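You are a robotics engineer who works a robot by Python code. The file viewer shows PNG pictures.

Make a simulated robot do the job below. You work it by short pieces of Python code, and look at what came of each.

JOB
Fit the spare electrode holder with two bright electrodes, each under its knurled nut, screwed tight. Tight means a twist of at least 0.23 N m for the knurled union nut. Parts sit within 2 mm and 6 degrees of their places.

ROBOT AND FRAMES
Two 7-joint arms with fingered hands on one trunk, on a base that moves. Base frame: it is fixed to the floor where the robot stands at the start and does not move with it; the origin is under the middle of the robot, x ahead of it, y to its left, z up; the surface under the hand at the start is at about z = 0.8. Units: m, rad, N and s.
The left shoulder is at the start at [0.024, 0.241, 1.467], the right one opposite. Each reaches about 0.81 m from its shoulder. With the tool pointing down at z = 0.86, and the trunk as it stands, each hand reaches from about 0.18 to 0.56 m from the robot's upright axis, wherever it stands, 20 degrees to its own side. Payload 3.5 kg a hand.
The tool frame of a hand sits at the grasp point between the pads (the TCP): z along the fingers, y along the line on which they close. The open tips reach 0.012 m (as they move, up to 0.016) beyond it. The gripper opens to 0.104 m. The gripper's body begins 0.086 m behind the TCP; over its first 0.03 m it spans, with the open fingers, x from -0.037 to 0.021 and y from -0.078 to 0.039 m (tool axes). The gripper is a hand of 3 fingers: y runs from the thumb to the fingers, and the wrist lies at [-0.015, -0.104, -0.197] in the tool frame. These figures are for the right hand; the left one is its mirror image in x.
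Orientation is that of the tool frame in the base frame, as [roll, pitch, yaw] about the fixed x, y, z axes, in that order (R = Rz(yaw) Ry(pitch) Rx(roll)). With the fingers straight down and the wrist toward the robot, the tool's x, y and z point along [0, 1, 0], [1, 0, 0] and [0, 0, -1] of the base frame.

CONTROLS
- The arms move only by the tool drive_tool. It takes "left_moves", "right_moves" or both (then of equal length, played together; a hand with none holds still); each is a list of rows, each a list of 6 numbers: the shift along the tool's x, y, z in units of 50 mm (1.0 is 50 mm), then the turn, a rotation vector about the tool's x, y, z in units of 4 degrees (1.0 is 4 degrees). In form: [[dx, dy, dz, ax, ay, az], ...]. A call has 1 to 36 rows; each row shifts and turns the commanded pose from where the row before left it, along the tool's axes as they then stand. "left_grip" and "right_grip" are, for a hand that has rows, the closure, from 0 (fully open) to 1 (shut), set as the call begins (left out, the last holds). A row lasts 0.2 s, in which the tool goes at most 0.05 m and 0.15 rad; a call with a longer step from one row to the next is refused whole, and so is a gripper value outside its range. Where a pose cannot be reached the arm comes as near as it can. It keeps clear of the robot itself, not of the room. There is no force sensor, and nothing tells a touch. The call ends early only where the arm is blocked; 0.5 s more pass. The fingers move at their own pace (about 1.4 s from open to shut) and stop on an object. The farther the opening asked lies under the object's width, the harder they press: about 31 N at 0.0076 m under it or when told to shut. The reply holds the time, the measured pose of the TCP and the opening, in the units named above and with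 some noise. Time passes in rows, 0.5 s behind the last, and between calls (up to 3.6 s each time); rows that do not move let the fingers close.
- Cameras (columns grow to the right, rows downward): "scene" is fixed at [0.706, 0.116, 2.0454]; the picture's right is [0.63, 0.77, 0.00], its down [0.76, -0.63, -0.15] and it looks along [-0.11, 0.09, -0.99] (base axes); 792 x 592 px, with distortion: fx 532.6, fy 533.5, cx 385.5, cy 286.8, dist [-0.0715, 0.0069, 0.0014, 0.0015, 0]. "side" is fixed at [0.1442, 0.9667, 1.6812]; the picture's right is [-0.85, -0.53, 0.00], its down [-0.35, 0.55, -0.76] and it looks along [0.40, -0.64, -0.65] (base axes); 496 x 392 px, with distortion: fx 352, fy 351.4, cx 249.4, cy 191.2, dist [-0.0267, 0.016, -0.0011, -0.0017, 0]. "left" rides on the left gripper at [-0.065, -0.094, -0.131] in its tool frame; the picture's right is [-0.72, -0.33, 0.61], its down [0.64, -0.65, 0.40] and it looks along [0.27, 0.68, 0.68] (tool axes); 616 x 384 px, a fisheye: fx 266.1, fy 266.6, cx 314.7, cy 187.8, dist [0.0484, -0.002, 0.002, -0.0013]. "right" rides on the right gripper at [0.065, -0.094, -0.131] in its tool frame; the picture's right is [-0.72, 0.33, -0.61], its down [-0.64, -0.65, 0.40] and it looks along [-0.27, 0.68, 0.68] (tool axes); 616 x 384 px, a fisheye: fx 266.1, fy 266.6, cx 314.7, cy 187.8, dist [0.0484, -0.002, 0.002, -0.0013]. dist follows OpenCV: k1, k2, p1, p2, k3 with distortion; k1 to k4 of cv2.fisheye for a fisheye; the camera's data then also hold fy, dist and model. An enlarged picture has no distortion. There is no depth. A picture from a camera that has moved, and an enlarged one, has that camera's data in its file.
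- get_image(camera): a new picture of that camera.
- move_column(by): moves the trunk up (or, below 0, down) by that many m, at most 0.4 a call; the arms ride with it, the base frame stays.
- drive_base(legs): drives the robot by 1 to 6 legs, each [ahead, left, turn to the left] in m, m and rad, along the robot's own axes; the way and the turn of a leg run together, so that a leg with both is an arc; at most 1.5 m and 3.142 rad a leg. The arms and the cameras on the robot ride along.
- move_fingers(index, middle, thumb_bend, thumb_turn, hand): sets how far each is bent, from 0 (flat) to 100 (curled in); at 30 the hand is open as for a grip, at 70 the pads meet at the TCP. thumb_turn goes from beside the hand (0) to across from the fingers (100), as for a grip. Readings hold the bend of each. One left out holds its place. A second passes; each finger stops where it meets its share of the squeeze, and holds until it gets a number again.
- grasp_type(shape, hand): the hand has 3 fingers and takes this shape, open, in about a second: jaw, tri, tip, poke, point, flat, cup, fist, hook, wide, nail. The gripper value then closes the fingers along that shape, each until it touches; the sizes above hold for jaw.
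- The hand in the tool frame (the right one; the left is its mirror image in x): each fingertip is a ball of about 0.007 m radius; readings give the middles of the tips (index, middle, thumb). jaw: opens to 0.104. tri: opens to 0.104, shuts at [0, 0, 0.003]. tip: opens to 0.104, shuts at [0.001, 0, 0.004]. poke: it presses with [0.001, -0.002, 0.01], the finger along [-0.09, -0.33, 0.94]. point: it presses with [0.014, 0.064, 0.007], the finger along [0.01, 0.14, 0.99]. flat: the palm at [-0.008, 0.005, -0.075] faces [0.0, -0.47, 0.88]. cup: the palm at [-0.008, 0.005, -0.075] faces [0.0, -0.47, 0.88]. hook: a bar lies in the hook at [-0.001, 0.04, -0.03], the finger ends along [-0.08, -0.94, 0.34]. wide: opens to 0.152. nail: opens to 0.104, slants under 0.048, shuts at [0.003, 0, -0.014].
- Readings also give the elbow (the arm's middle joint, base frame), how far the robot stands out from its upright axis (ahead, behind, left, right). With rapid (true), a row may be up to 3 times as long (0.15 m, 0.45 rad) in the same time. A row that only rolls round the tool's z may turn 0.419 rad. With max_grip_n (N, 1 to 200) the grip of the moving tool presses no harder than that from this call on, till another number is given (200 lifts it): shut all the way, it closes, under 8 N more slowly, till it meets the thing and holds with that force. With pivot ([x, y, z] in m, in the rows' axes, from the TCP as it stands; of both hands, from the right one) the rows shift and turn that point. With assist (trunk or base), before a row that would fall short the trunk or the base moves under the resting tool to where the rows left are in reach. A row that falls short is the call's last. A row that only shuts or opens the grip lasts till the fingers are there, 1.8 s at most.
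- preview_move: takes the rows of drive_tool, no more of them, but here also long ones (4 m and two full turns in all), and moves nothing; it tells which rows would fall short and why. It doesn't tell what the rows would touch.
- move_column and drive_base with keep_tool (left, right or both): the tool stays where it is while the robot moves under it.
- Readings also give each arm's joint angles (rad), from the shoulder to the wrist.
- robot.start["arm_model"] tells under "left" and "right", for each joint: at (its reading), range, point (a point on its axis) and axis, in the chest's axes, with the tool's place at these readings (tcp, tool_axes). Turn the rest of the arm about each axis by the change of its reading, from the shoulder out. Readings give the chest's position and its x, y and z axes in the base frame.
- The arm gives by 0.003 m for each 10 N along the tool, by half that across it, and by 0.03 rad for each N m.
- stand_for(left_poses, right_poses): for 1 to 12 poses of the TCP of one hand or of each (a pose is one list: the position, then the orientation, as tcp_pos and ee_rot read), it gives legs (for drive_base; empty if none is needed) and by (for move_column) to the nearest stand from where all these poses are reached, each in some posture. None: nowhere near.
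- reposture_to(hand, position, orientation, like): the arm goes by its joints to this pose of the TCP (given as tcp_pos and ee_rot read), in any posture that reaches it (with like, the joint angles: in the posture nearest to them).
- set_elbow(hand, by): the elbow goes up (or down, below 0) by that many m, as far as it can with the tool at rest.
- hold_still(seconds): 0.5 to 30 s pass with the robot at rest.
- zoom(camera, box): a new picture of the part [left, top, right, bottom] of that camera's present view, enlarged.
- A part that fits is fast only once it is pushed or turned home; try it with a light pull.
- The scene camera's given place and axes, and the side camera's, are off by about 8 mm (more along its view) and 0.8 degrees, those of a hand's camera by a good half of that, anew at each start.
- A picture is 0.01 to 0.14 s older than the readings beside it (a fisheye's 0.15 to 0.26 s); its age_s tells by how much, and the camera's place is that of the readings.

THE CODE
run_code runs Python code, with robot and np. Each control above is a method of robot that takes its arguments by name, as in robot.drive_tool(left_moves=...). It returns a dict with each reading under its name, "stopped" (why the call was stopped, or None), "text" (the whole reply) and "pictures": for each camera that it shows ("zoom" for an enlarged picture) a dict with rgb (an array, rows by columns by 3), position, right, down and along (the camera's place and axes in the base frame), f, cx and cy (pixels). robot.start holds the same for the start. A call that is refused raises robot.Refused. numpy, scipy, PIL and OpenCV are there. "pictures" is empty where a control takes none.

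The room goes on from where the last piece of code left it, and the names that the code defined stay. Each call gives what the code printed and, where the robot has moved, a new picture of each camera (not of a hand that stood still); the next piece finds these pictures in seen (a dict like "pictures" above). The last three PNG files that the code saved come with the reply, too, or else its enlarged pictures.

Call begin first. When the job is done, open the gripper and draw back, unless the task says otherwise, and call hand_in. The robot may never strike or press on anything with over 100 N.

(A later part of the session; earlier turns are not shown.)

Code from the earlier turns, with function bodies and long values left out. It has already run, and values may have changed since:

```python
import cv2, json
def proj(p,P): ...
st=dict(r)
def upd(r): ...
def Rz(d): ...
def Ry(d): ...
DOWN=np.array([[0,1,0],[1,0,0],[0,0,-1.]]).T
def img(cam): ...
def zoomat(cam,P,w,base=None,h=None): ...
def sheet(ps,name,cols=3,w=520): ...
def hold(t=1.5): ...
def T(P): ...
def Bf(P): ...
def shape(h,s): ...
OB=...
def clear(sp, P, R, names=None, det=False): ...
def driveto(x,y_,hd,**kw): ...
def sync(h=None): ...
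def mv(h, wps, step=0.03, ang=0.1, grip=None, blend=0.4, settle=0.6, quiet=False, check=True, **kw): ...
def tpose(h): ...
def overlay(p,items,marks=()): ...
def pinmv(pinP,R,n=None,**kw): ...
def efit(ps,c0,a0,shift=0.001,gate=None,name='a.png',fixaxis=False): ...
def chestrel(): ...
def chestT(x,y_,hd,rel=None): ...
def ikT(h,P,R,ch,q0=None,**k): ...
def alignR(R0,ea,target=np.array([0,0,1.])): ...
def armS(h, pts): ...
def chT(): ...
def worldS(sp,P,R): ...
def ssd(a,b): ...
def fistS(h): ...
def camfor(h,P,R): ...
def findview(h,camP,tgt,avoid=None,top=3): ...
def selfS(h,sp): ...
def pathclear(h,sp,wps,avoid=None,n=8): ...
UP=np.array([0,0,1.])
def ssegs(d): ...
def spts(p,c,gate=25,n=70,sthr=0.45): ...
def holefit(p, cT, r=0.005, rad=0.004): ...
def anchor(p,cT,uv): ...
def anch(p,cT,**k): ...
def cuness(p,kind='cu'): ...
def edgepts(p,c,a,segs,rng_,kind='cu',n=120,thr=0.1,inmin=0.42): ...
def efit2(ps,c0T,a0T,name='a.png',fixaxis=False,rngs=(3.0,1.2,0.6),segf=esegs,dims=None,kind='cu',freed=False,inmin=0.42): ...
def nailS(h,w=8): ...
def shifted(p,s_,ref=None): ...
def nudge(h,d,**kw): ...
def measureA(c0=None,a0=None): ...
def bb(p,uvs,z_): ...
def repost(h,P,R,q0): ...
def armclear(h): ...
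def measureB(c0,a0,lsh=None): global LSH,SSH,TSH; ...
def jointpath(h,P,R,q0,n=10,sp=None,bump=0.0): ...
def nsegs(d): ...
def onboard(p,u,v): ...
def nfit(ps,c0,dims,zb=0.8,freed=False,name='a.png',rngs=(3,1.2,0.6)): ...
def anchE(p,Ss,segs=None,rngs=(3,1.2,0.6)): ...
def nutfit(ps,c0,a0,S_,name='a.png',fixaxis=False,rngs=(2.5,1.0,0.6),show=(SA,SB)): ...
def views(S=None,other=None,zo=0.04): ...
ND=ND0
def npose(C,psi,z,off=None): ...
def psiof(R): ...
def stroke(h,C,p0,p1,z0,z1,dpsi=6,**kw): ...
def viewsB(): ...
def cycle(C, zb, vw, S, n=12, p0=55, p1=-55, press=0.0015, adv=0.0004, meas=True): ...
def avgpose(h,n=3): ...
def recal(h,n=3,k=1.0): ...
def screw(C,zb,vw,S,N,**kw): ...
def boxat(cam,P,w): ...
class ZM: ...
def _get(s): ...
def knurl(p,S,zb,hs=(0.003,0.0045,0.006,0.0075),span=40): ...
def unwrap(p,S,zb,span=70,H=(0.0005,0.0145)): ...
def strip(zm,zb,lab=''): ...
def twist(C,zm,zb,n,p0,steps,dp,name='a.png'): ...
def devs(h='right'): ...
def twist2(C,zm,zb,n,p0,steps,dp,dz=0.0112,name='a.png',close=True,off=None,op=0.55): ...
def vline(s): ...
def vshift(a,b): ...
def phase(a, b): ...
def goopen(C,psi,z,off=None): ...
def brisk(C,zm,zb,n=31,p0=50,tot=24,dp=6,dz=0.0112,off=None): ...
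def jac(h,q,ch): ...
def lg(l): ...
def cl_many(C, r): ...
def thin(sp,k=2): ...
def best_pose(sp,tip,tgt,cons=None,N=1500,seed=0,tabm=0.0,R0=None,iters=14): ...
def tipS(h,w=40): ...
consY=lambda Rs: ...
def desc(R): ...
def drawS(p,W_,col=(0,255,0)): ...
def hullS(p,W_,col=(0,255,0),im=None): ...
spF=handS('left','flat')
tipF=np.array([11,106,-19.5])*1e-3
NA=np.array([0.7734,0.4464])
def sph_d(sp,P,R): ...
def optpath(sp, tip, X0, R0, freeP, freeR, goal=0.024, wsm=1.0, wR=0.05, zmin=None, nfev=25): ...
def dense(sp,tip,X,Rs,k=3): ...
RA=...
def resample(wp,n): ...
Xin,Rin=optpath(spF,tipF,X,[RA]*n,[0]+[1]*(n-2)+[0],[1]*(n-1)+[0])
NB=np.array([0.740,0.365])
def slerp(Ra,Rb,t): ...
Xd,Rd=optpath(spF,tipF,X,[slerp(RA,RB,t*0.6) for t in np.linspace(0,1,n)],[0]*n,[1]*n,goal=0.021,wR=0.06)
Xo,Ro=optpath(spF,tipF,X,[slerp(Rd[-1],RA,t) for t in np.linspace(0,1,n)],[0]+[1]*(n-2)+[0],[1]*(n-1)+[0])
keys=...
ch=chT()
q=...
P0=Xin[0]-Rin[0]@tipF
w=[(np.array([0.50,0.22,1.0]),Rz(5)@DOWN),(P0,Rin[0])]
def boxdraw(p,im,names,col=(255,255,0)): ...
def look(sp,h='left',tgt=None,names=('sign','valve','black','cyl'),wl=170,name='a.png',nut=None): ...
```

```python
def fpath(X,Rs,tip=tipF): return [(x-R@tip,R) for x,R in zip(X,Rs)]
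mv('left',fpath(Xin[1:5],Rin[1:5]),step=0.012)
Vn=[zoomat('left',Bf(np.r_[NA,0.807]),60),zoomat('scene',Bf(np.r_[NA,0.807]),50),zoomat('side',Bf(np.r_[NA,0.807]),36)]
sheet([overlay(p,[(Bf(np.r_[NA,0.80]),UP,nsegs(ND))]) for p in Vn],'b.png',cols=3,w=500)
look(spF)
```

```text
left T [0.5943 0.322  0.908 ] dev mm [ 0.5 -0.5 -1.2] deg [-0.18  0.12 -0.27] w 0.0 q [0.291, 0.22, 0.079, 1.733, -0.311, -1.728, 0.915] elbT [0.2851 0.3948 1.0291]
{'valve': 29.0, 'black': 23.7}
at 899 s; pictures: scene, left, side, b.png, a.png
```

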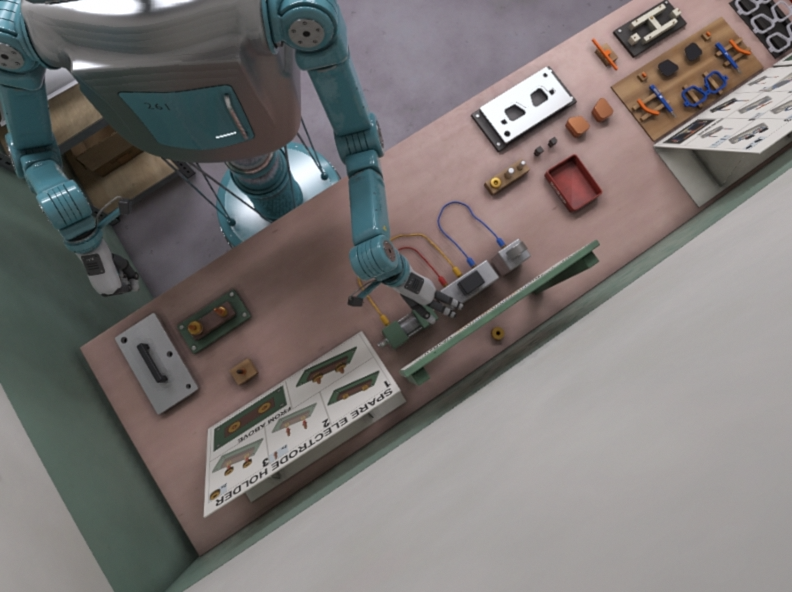

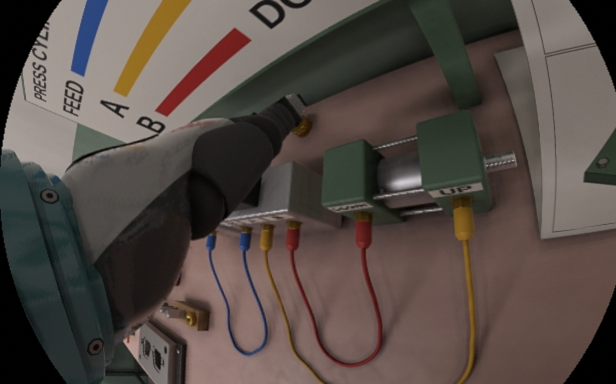

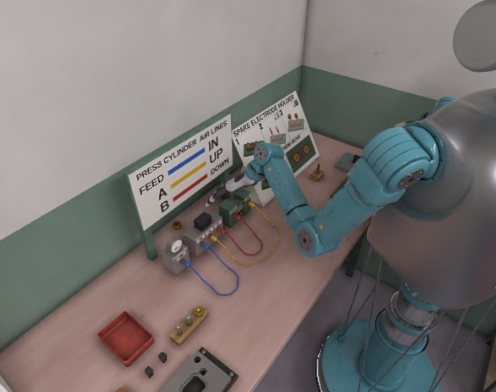

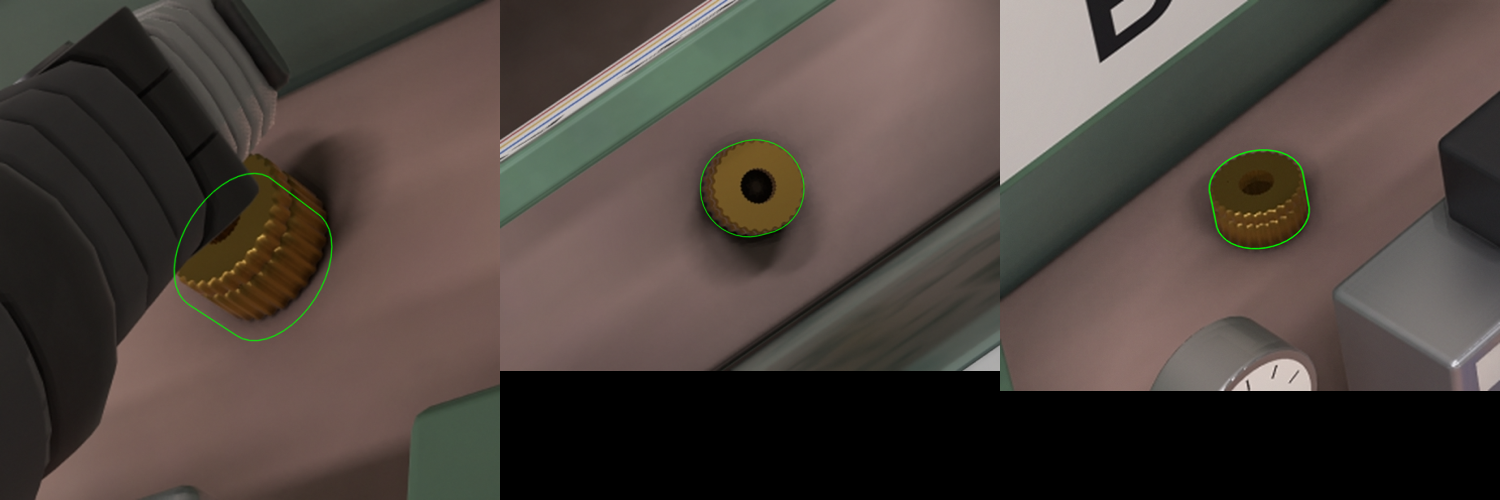

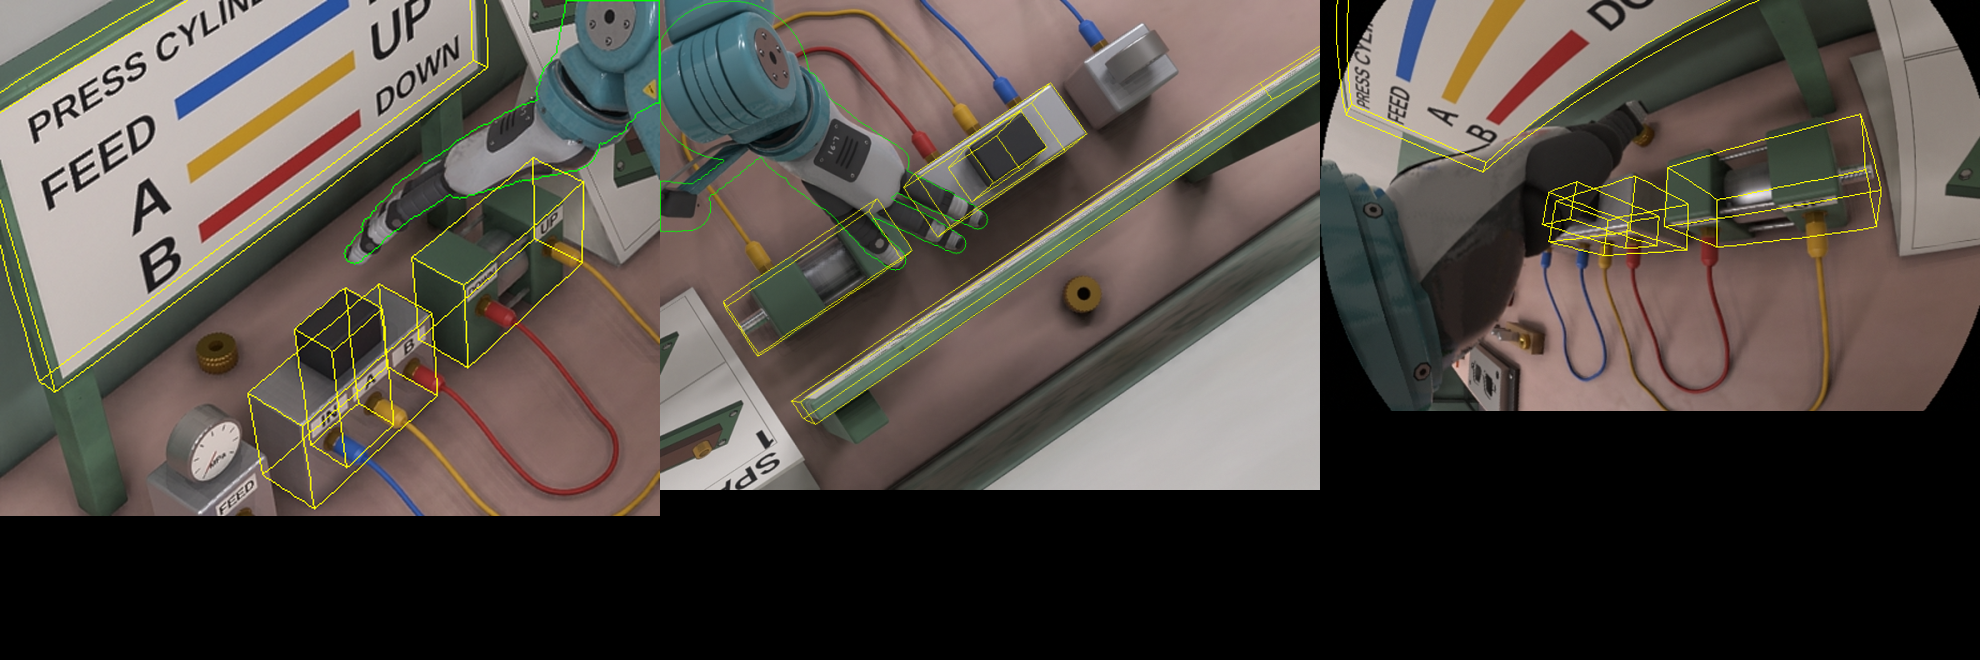

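```python
mv('left',fpath(Xin[5:10],Rin[5:10]),step=0.008)
print(st['left_fingertips'],armclear('left'))
look(spF)
def tipview(h,sp,c,nut=None,name='b.png',ws=45,wc=60):
    P,R=tpose(h); ft=np.array(st[h+'_fingertips']); W_=np.c_[ft@R.T+P,np.full(3,0.007)]
    V_=[zoomat('scene',Bf(c),wc),zoomat('side',Bf(c),ws),zoomat(h,Bf(c),110)]
    ims=[]
    for p in V_:
        if p is None: continue
        im=overlay(p,[(Bf(np.r_[nut[:2],0.80]),UP,nsegs(ND))]) if nut is not None else p['rgb'].copy()
        ims.append(hullS(p,W_,(0,255,255),np.ascontiguousarray(im)))
    sheet(ims,name,cols=3,w=620); print('tips',np.round(W_[:,:3],4).tolist()); return V_
V_=tipview('left',spF,np.r_[NA-0.008,0.825],NA)
```

```text
left T [0.6722 0.3676 0.8314] dev mm [-0.3  1.7  0.6] deg [ 0.32 -0.14  0.21] w 0.0 q [0.445, 0.298, 0.112, 1.176, -0.29, -1.318, 0.963] elbT [0.3308 0.3973 1.0524]
[[-0.0117, 0.0955, -0.0236], [0.0111, 0.1059, -0.0189], [-0.0409, 0.0558, -0.0473]] ({}, array([0.3301, 0.398 , 1.053 ]))
{'sign': 22.2, 'valve': 25.1, 'black': 21.6, 'cyl': 22.5}
tips [[0.7593, 0.4117, 0.8483], [0.7545, 0.4365, 0.8448], [0.7455, 0.3644, 0.8719]]
at 903 s; pictures: scene, left, side, a.png, b.png
```

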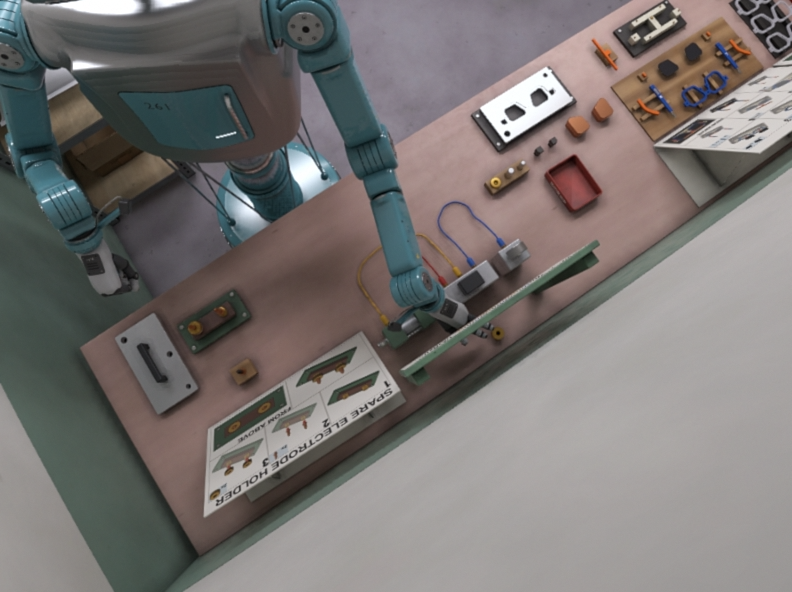

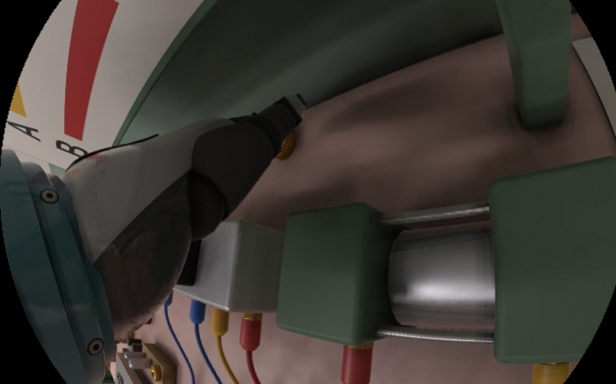

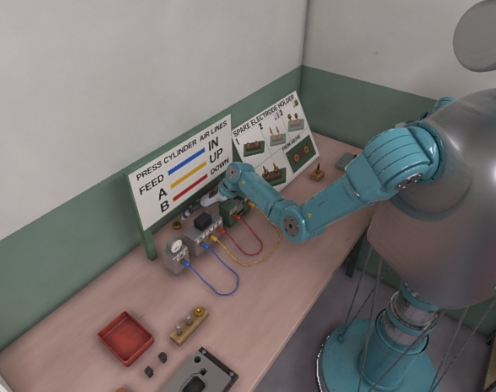

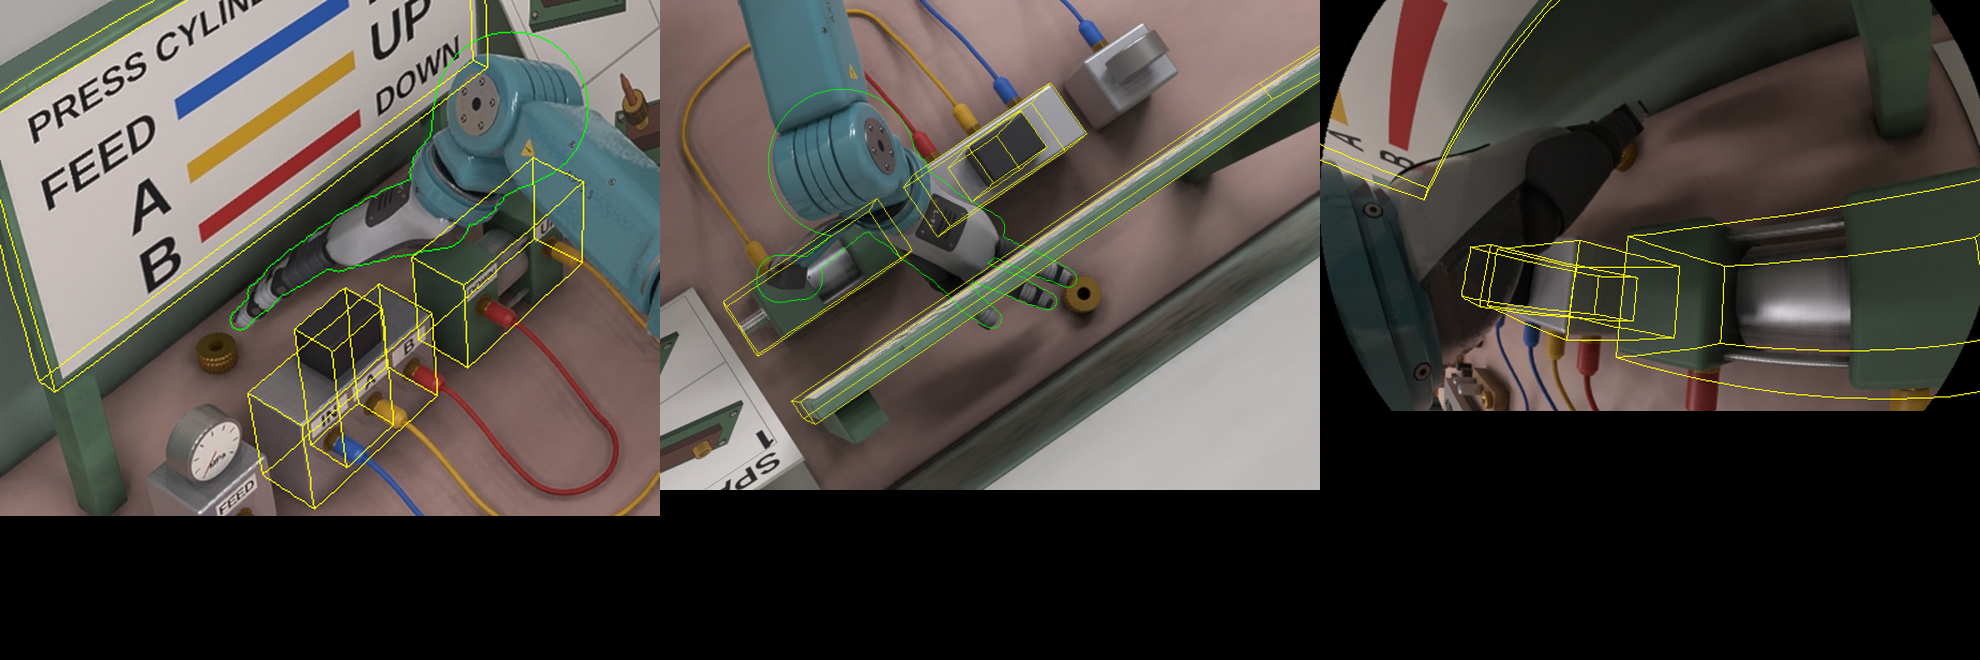

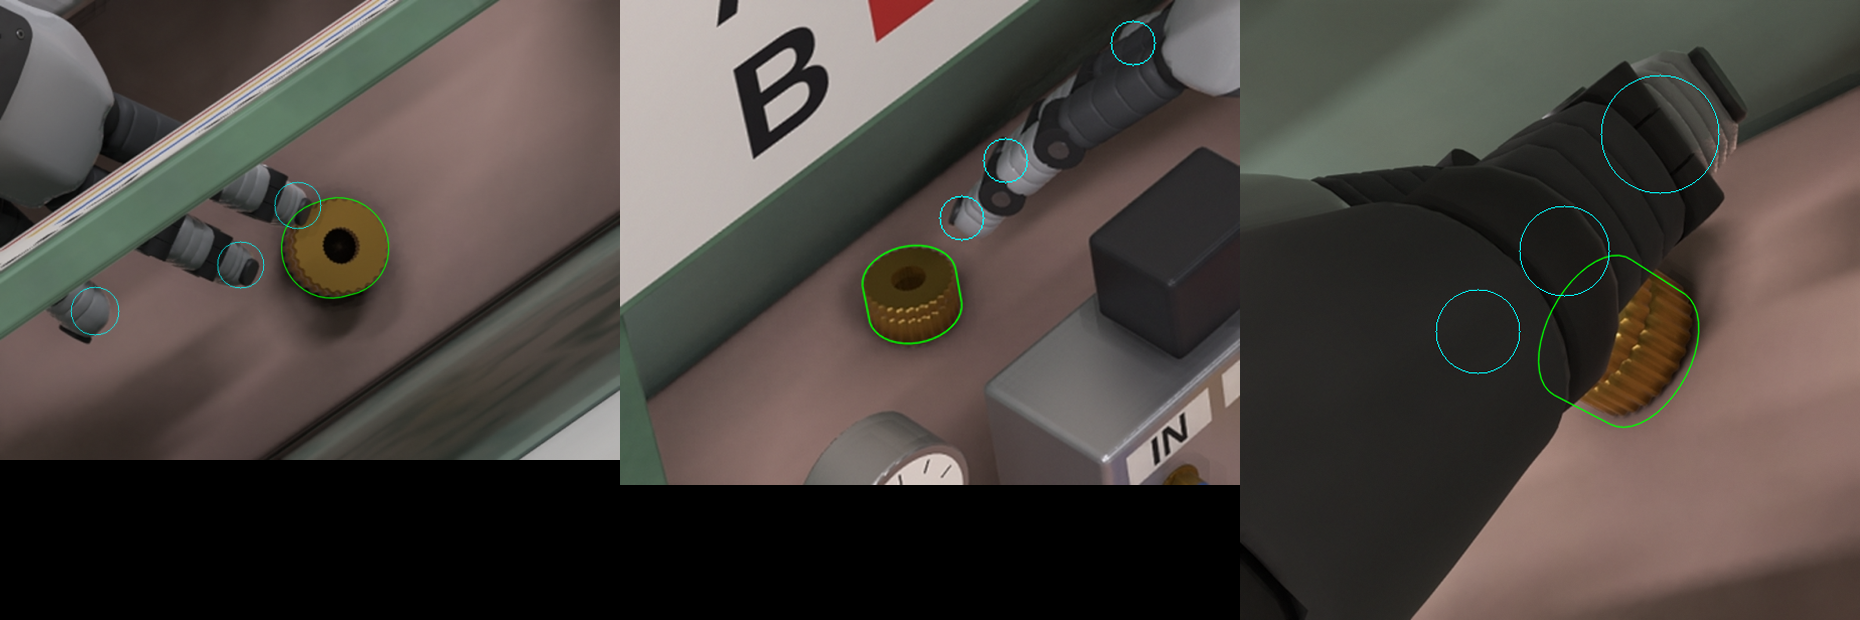

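```python
dF=np.array([0.002,0.0015,0])
w=fpath([np.array([0.765,0.441,0.835])+dF,np.r_[NA,0.828]+dF],[slerp(Rin[9],Rd[0],0.5),slerp(RA,Rd[0],0.7)])
print(pathclear('left',spF,w,n=3))
mv('left',w,step=0.006)
print(clear(spF,*tpose('left'),det=True))
V_=tipview('left',spF,np.r_[NA,0.82],NA,ws=32,wc=45)
```

```text
[21, 19, 17, 16, 16, 15]
left T [0.6903 0.3819 0.8214] dev mm [-0.2  1.   0.2] deg [ 0.16 -0.04  0.25] w 0.0 q [0.552, 0.34, 0.124, 0.97, -0.225, -1.246, 0.887] elbT [0.3601 0.3934 1.073 ]
{'sign': 14.6, 'valve': 27.0, 'black': 20.5, 'cyl': 26.9, 'wall': 29.2, 'table': 20.9}
tips [[0.7792, 0.4245, 0.8315], [0.7746, 0.4493, 0.8278], [0.766, 0.3779, 0.857]]
at 905 s; pictures: scene, left, side, b.png
```

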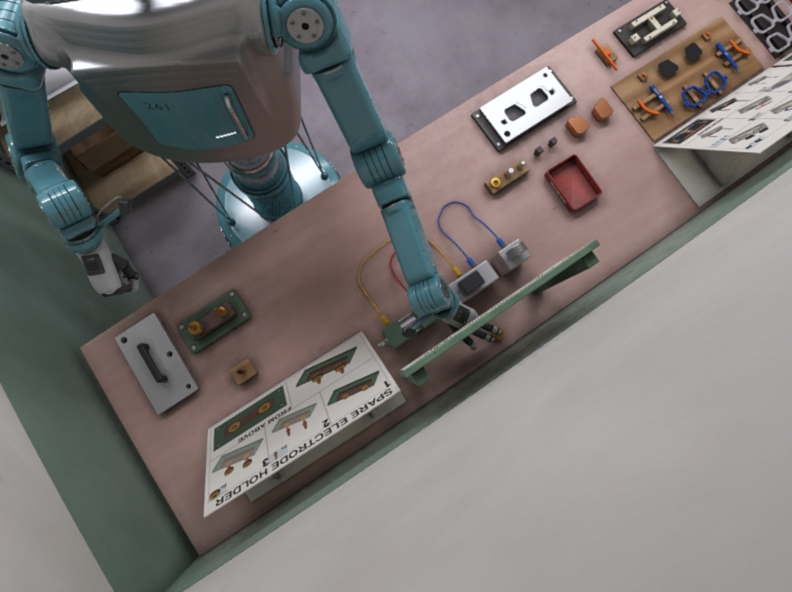

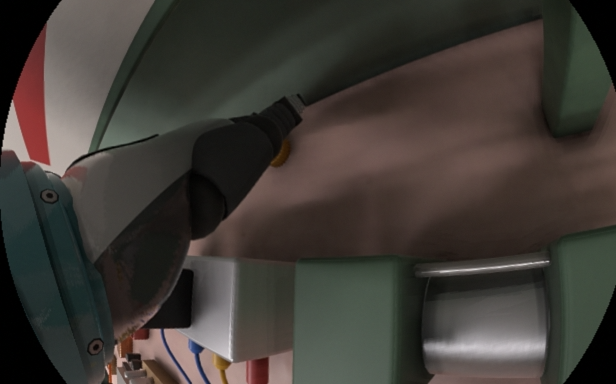

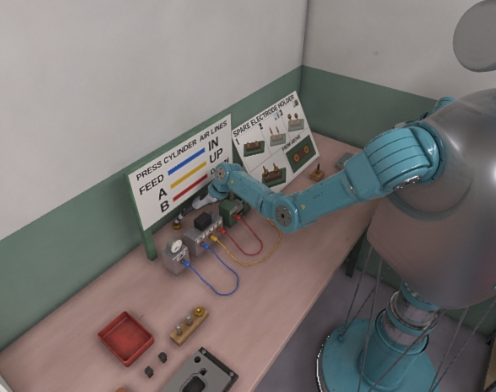

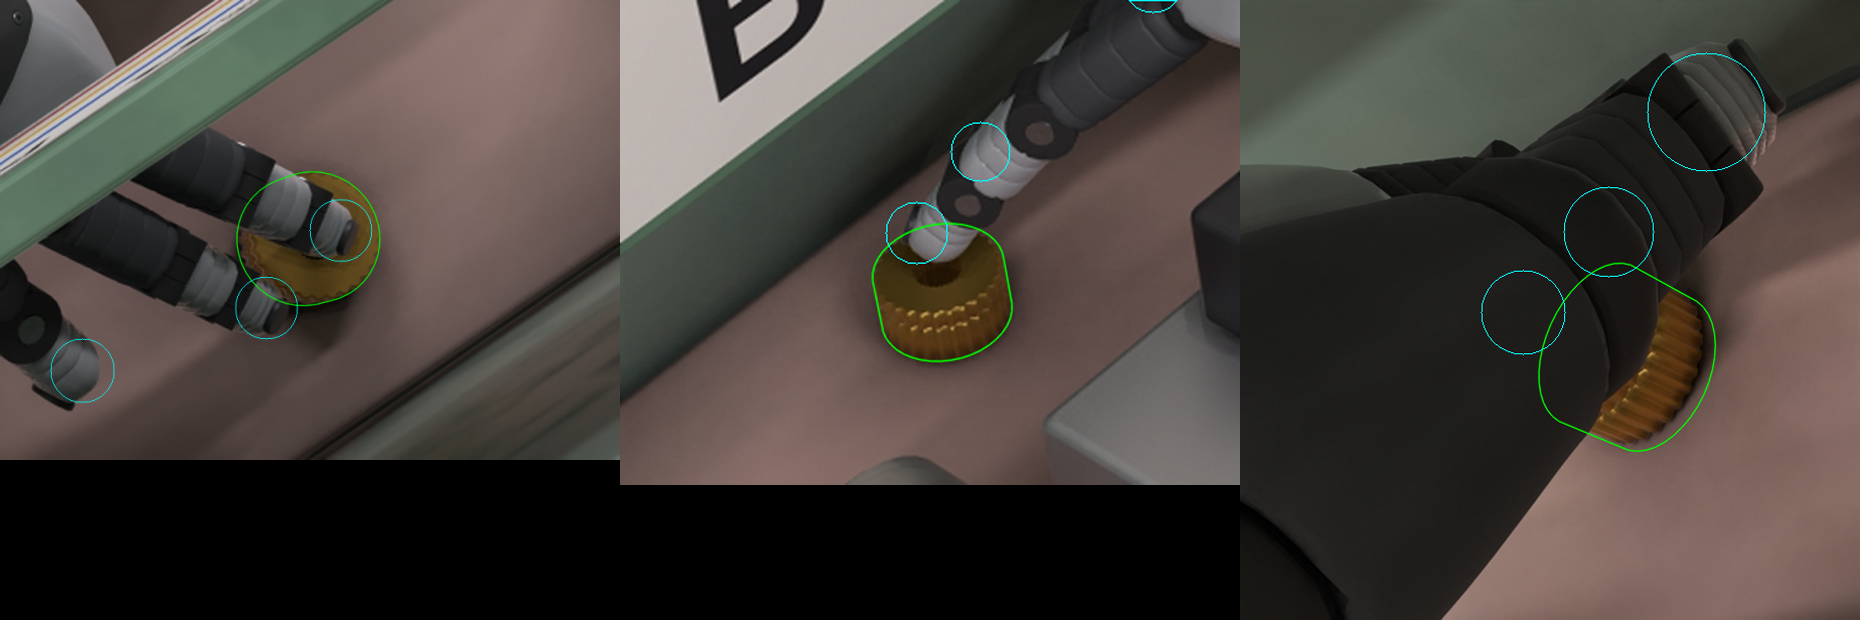

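```python
dF=np.array([0.0015,0.001,0])
mv('left',fpath([np.r_[NA,0.8185]+dF],[Rd[0]]),step=0.002,blend=0)
print(clear(spF,*tpose('left'),det=True),st['left_fingertips'],st['left_bend'])
V_=tipview('left',spF,np.r_[NA,0.82],NA,ws=32,wc=45)
```

```text
left T [0.6908 0.3808 0.8135] dev mm [ 1.5 -0.4  0.1] deg [-0.15 -0.52 -0.08] w 0.0 q [0.569, 0.342, 0.12, 0.918, -0.216, -1.215, 0.873] elbT [0.3635 0.3937 1.0754]
{'sign': 19.6, 'valve': 21.1, 'black': 20.2, 'cyl': 20.7, 'wall': 28.0, 'table': 11.7} [[-0.0117, 0.0955, -0.0236], [0.0107, 0.1068, -0.0201], [-0.0409, 0.0558, -0.0473]] [0.0, 0.0, 70.0, 0.0]
tips [[0.7804, 0.4221, 0.8223], [0.7773, 0.4471, 0.8196], [0.7669, 0.3758, 0.8482]]
at 907 s; pictures: scene, left, side, b.png
```

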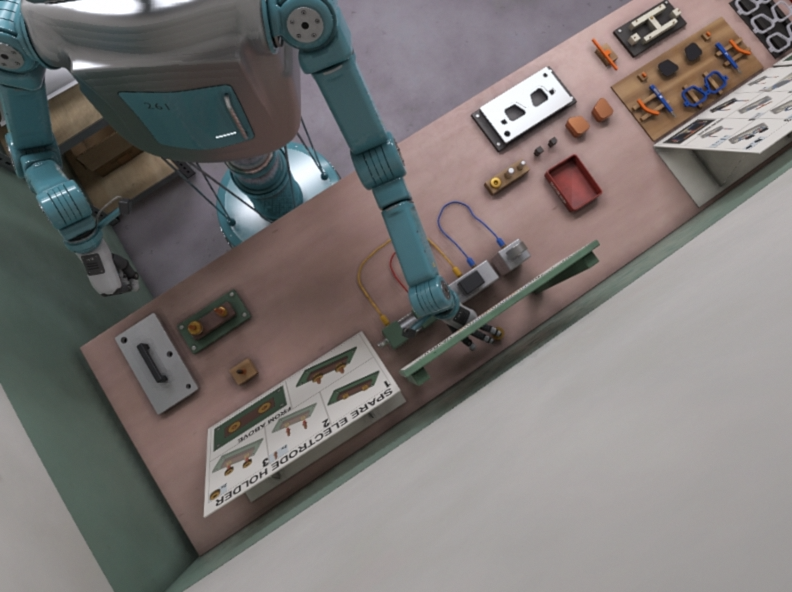

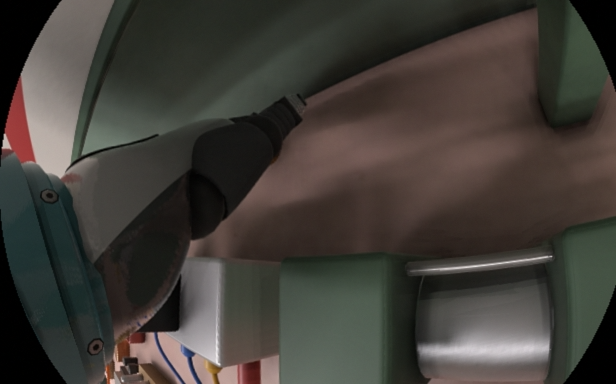

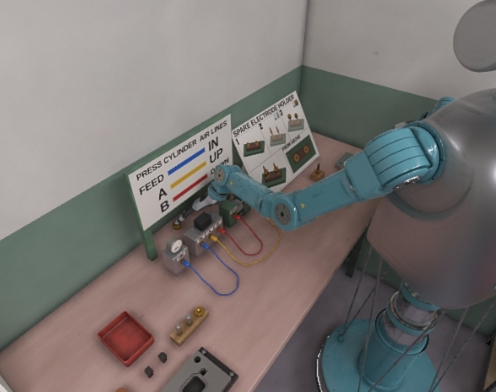

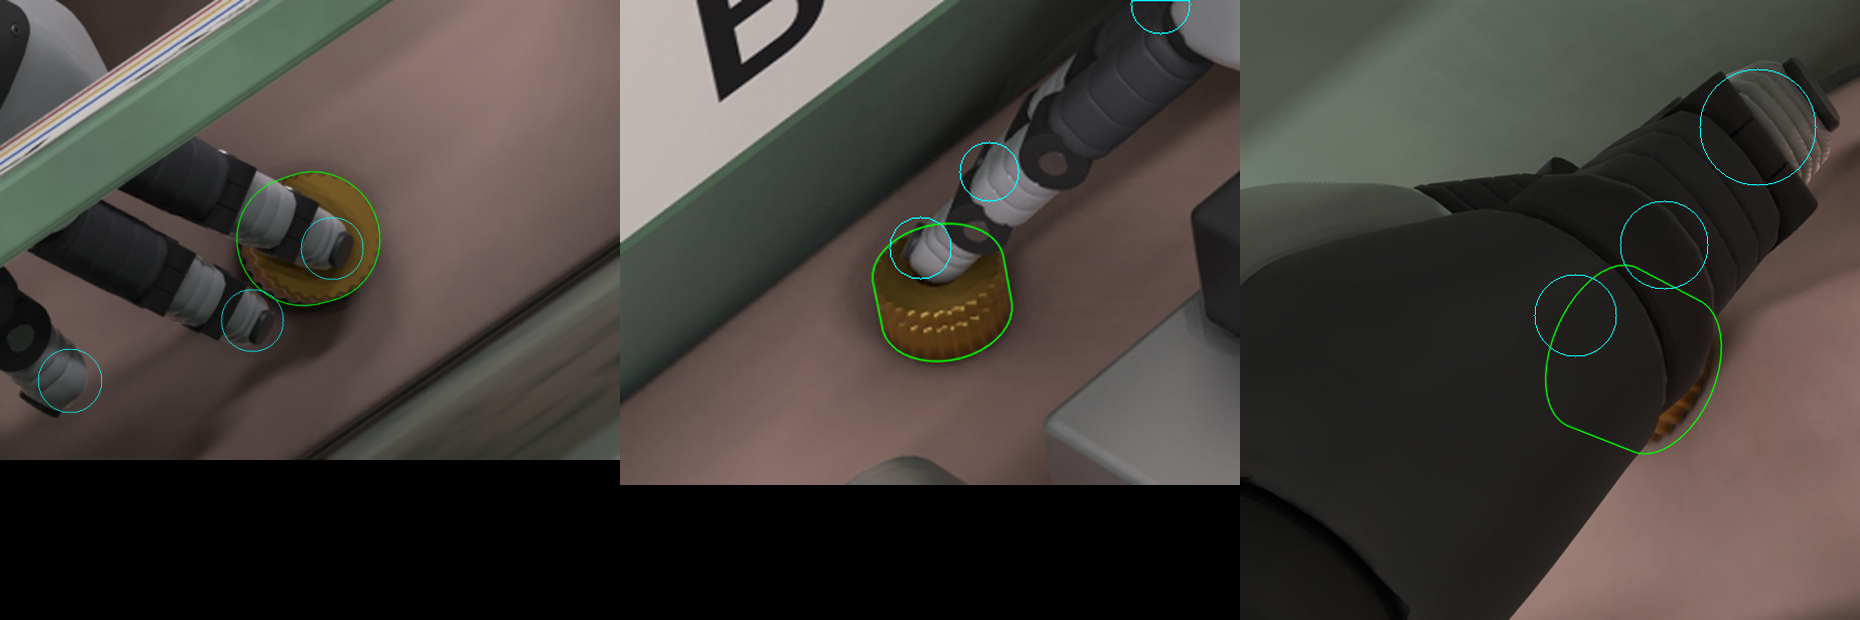

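```python
dD=dF+[0,0,-0.002]
mv('left',fpath([Xd[0]+dD,Xd[1]+dD],Rd[0:2]),step=0.002,blend=0)
print(clear(spF,*tpose('left'),det=True),st['left_fingertips'],st['left_bend'])
V_=tipview('left',spF,Xd[1],Xd[1],ws=32,wc=45)
```

```text
left T [0.6839 0.3679 0.8185] dev mm [ 1.1 -0.8  2.3] deg [ 0.1  -0.4  -0.12] w 0.0 q [0.55, 0.328, 0.133, 0.977, -0.188, -1.255, 0.85] elbT [0.3545 0.3927 1.0704]
{'sign': 18.7, 'valve': 22.4, 'black': 27.1, 'cyl': 21.3, 'table': 13.0} [[-0.0117, 0.0955, -0.0236], [0.0111, 0.1054, -0.0179], [-0.0409, 0.0558, -0.0473]] [0.0, 0.0, 70.0, 0.0]
tips [[0.7742, 0.4081, 0.8244], [0.7697, 0.4326, 0.8191], [0.7606, 0.3629, 0.852]]
at 910 s; pictures: scene, left, side, b.png
```

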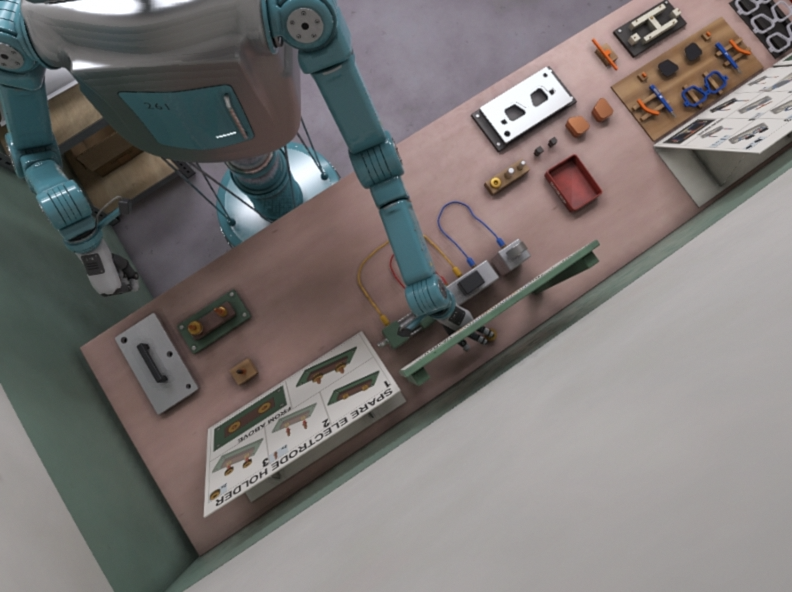

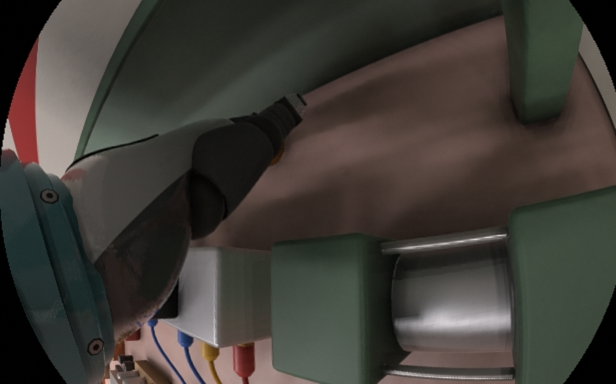

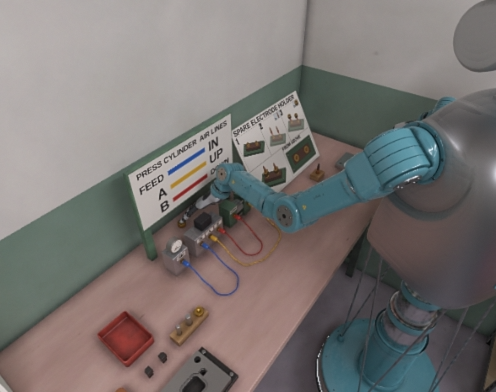

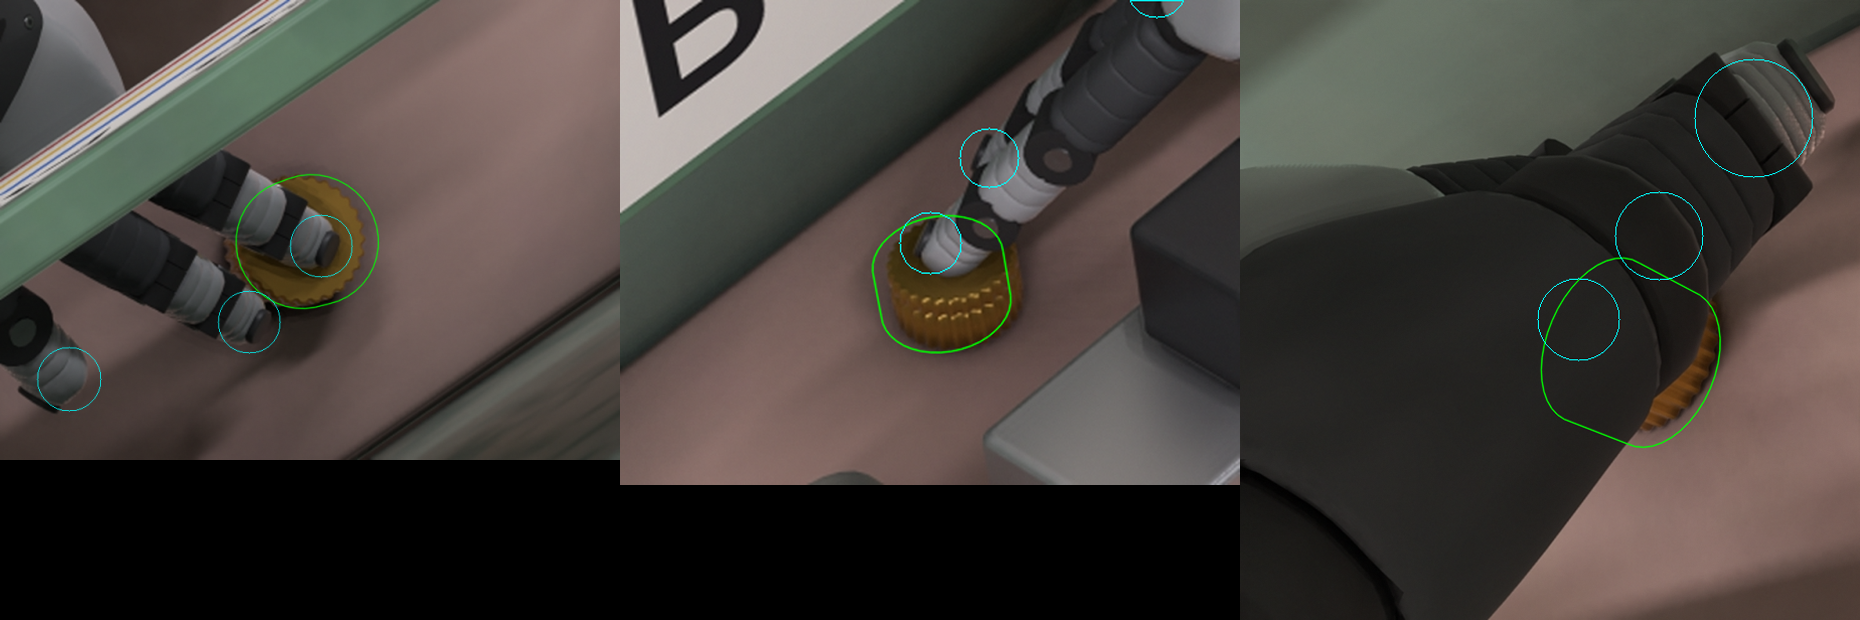

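```python
dD=dF+[0.001,0,-0.002]
mv('left',fpath([x+dD for x in Xd[2:4]],Rd[2:4]),step=0.003,blend=0)
V_=tipview('left',spF,Xd[3],Xd[3],ws=32,wc=45,name='a.png')
c,_=nfit([V_[0],V_[1]],np.r_[Xd[3][:2]-0.002,0.8],ND,name=None); print(c-Xd[3])
assert np.linalg.norm(c[:2]-Xd[3][:2])<0.005
mv('left',fpath([x+dD for x in Xd[4:7]],Rd[4:7]),step=0.003,blend=0)
print(clear(spF,*tpose('left'),det=True),st['left_fingertips'],st['left_bend'])
V_=tipview('left',spF,Xd[6],Xd[6],ws=32,wc=45)
```

```text
left T [0.6745 0.3429 0.823 ] dev mm [2.2 0.6 0.7] deg [ 0.32 -0.87  0.04] w 0.0 q [0.555, 0.297, 0.136, 1.021, -0.168, -1.319, 0.84] elbT [0.352  0.3836 1.0683]
tips [[0.7651, 0.3828, 0.8246], [0.7611, 0.4081, 0.8177], [0.7521, 0.3388, 0.8543]]
[ 0.0012  0.0007 -0.0195]
left T [0.6548 0.3019 0.8351] dev mm [-0.4 -2.1  0.9] deg [ 0.18 -0.77 -0.1 ] w 0.0 q [0.583, 0.25, 0.145, 1.059, -0.117, -1.428, 0.803] elbT [0.3533 0.3676 1.0729]
{'sign': 20.8, 'cyl': 20.5, 'table': 12.3, 'board5_': 23.9, 'board6_': 20.2} [[-0.0117, 0.0955, -0.0236], [0.0115, 0.1061, -0.0184], [-0.0409, 0.0558, -0.0473]] [0.0, 1.0, 70.0, 0.0]
tips [[0.746, 0.3395, 0.8261], [0.7419, 0.3642, 0.8188], [0.7347, 0.2982, 0.8602]]
at 917 s; pictures: scene, left, side, a.png, b.png
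```

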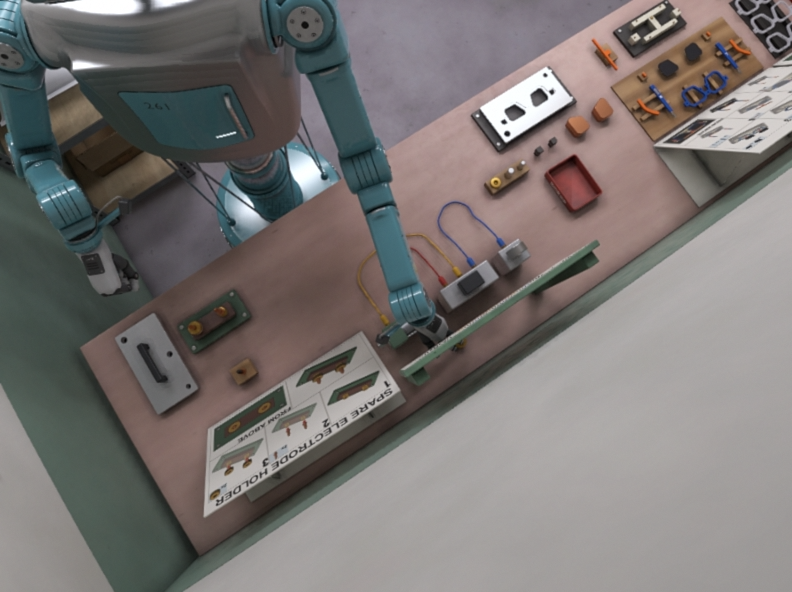

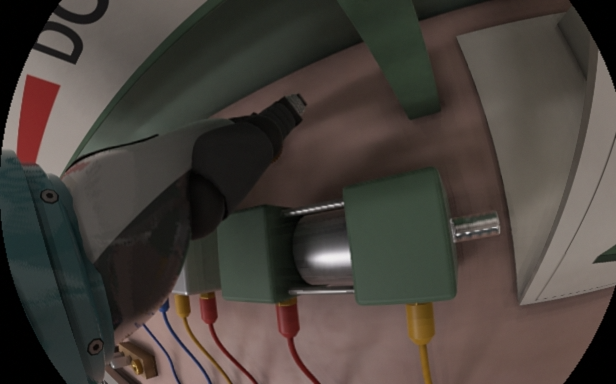

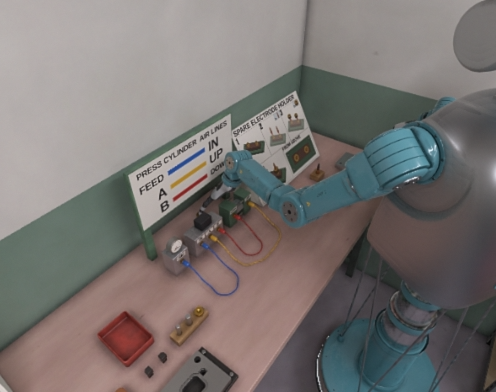

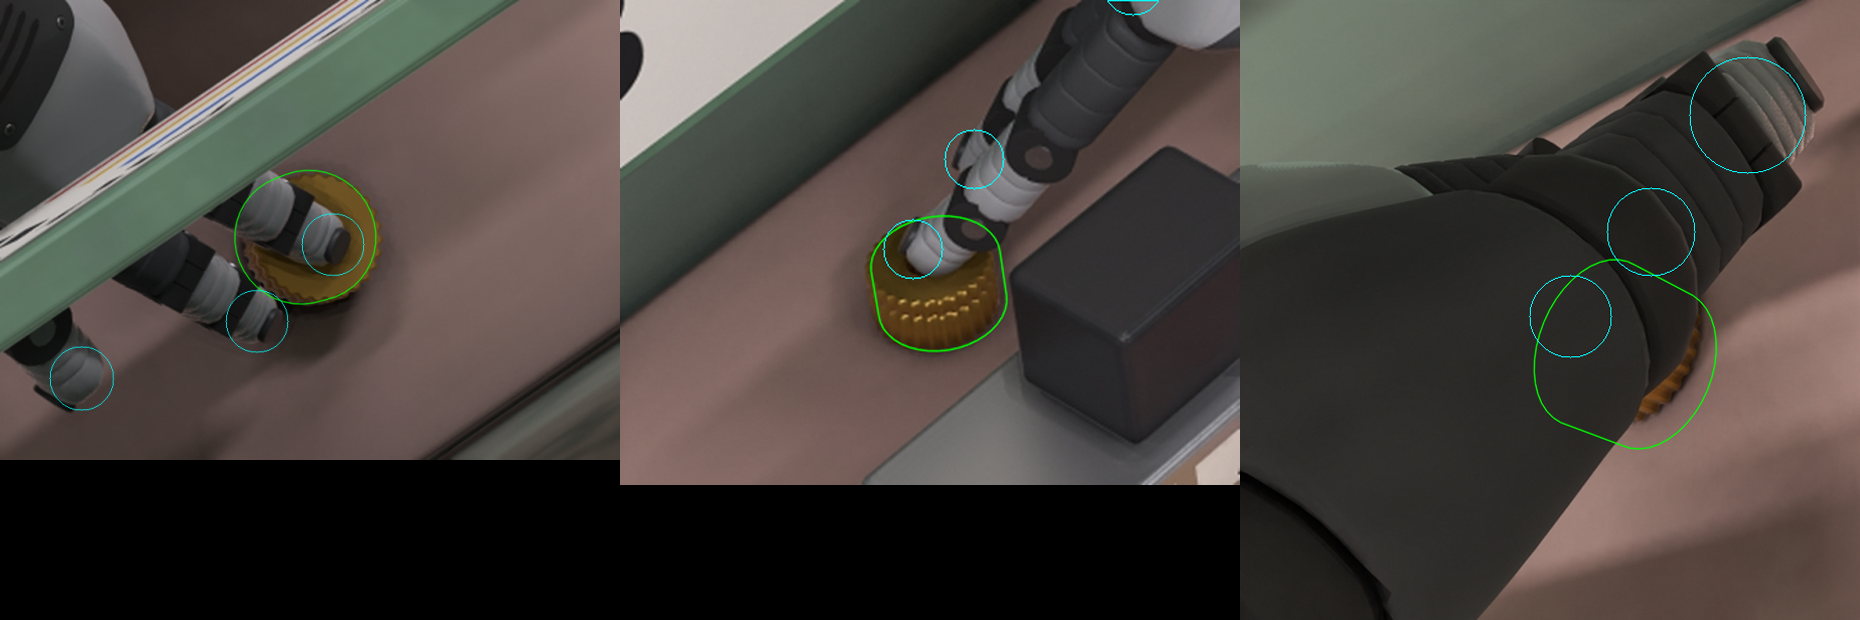

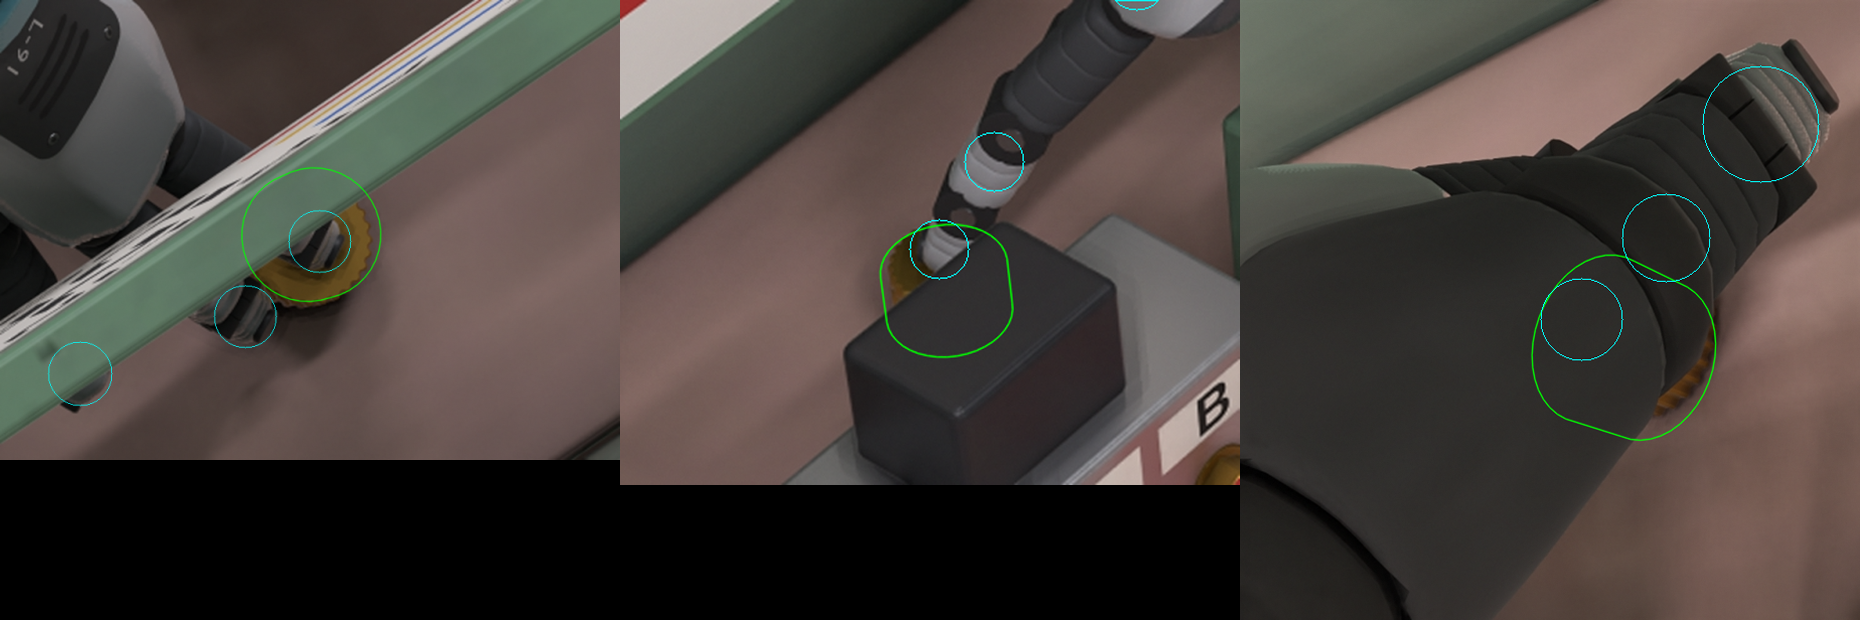

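```python
w=fpath([Xo[0]+[0.001,0,0]],[Ro[0]]); mv('left',w,step=0.003)
w=fpath(Xo[1:],Ro[1:]); print(pathclear('left',spF,w,n=2))
mv('left',w,step=0.01)
Vn=[zoomat('left',Bf(np.r_[NB,0.807]),70),zoomat('scene',Bf(np.r_[NB,0.807]),45)]
for i,p in enumerate(Vn):
    c,_=nfit([p],np.r_[NB+[0,-0.002],0.8],ND,name='ab'[i]+'.png'); print(c)
```

```text
left T [0.6522 0.3031 0.841 ] dev mm [ 0.5 -1.4 -0.3] deg [-0.07  0.18 -0.15] w 0.0 q [0.511, 0.243, 0.143, 1.19, -0.124, -1.435, 0.805] elbT [0.3376 0.3731 1.0592]
[23, 24, 25, 24, 24, 23, 23, 27, 33, 37, 45, 52, 54, 58, 63, 70]
left T [0.5152 0.3021 0.959 ] dev mm [-1.8  0.8 -0.3] deg [-0.12  0.22 -0.31] w 0.0 q [0.192, 0.169, -0.012, 2.103, -0.396, -2.014, 0.902] elbT [0.2531 0.3947 1.0216]
[0.739  0.3601 0.8   ]
[0.7362 0.3601 0.8   ]
at 924 s; pictures: scene, left, side, a.png, b.png
```

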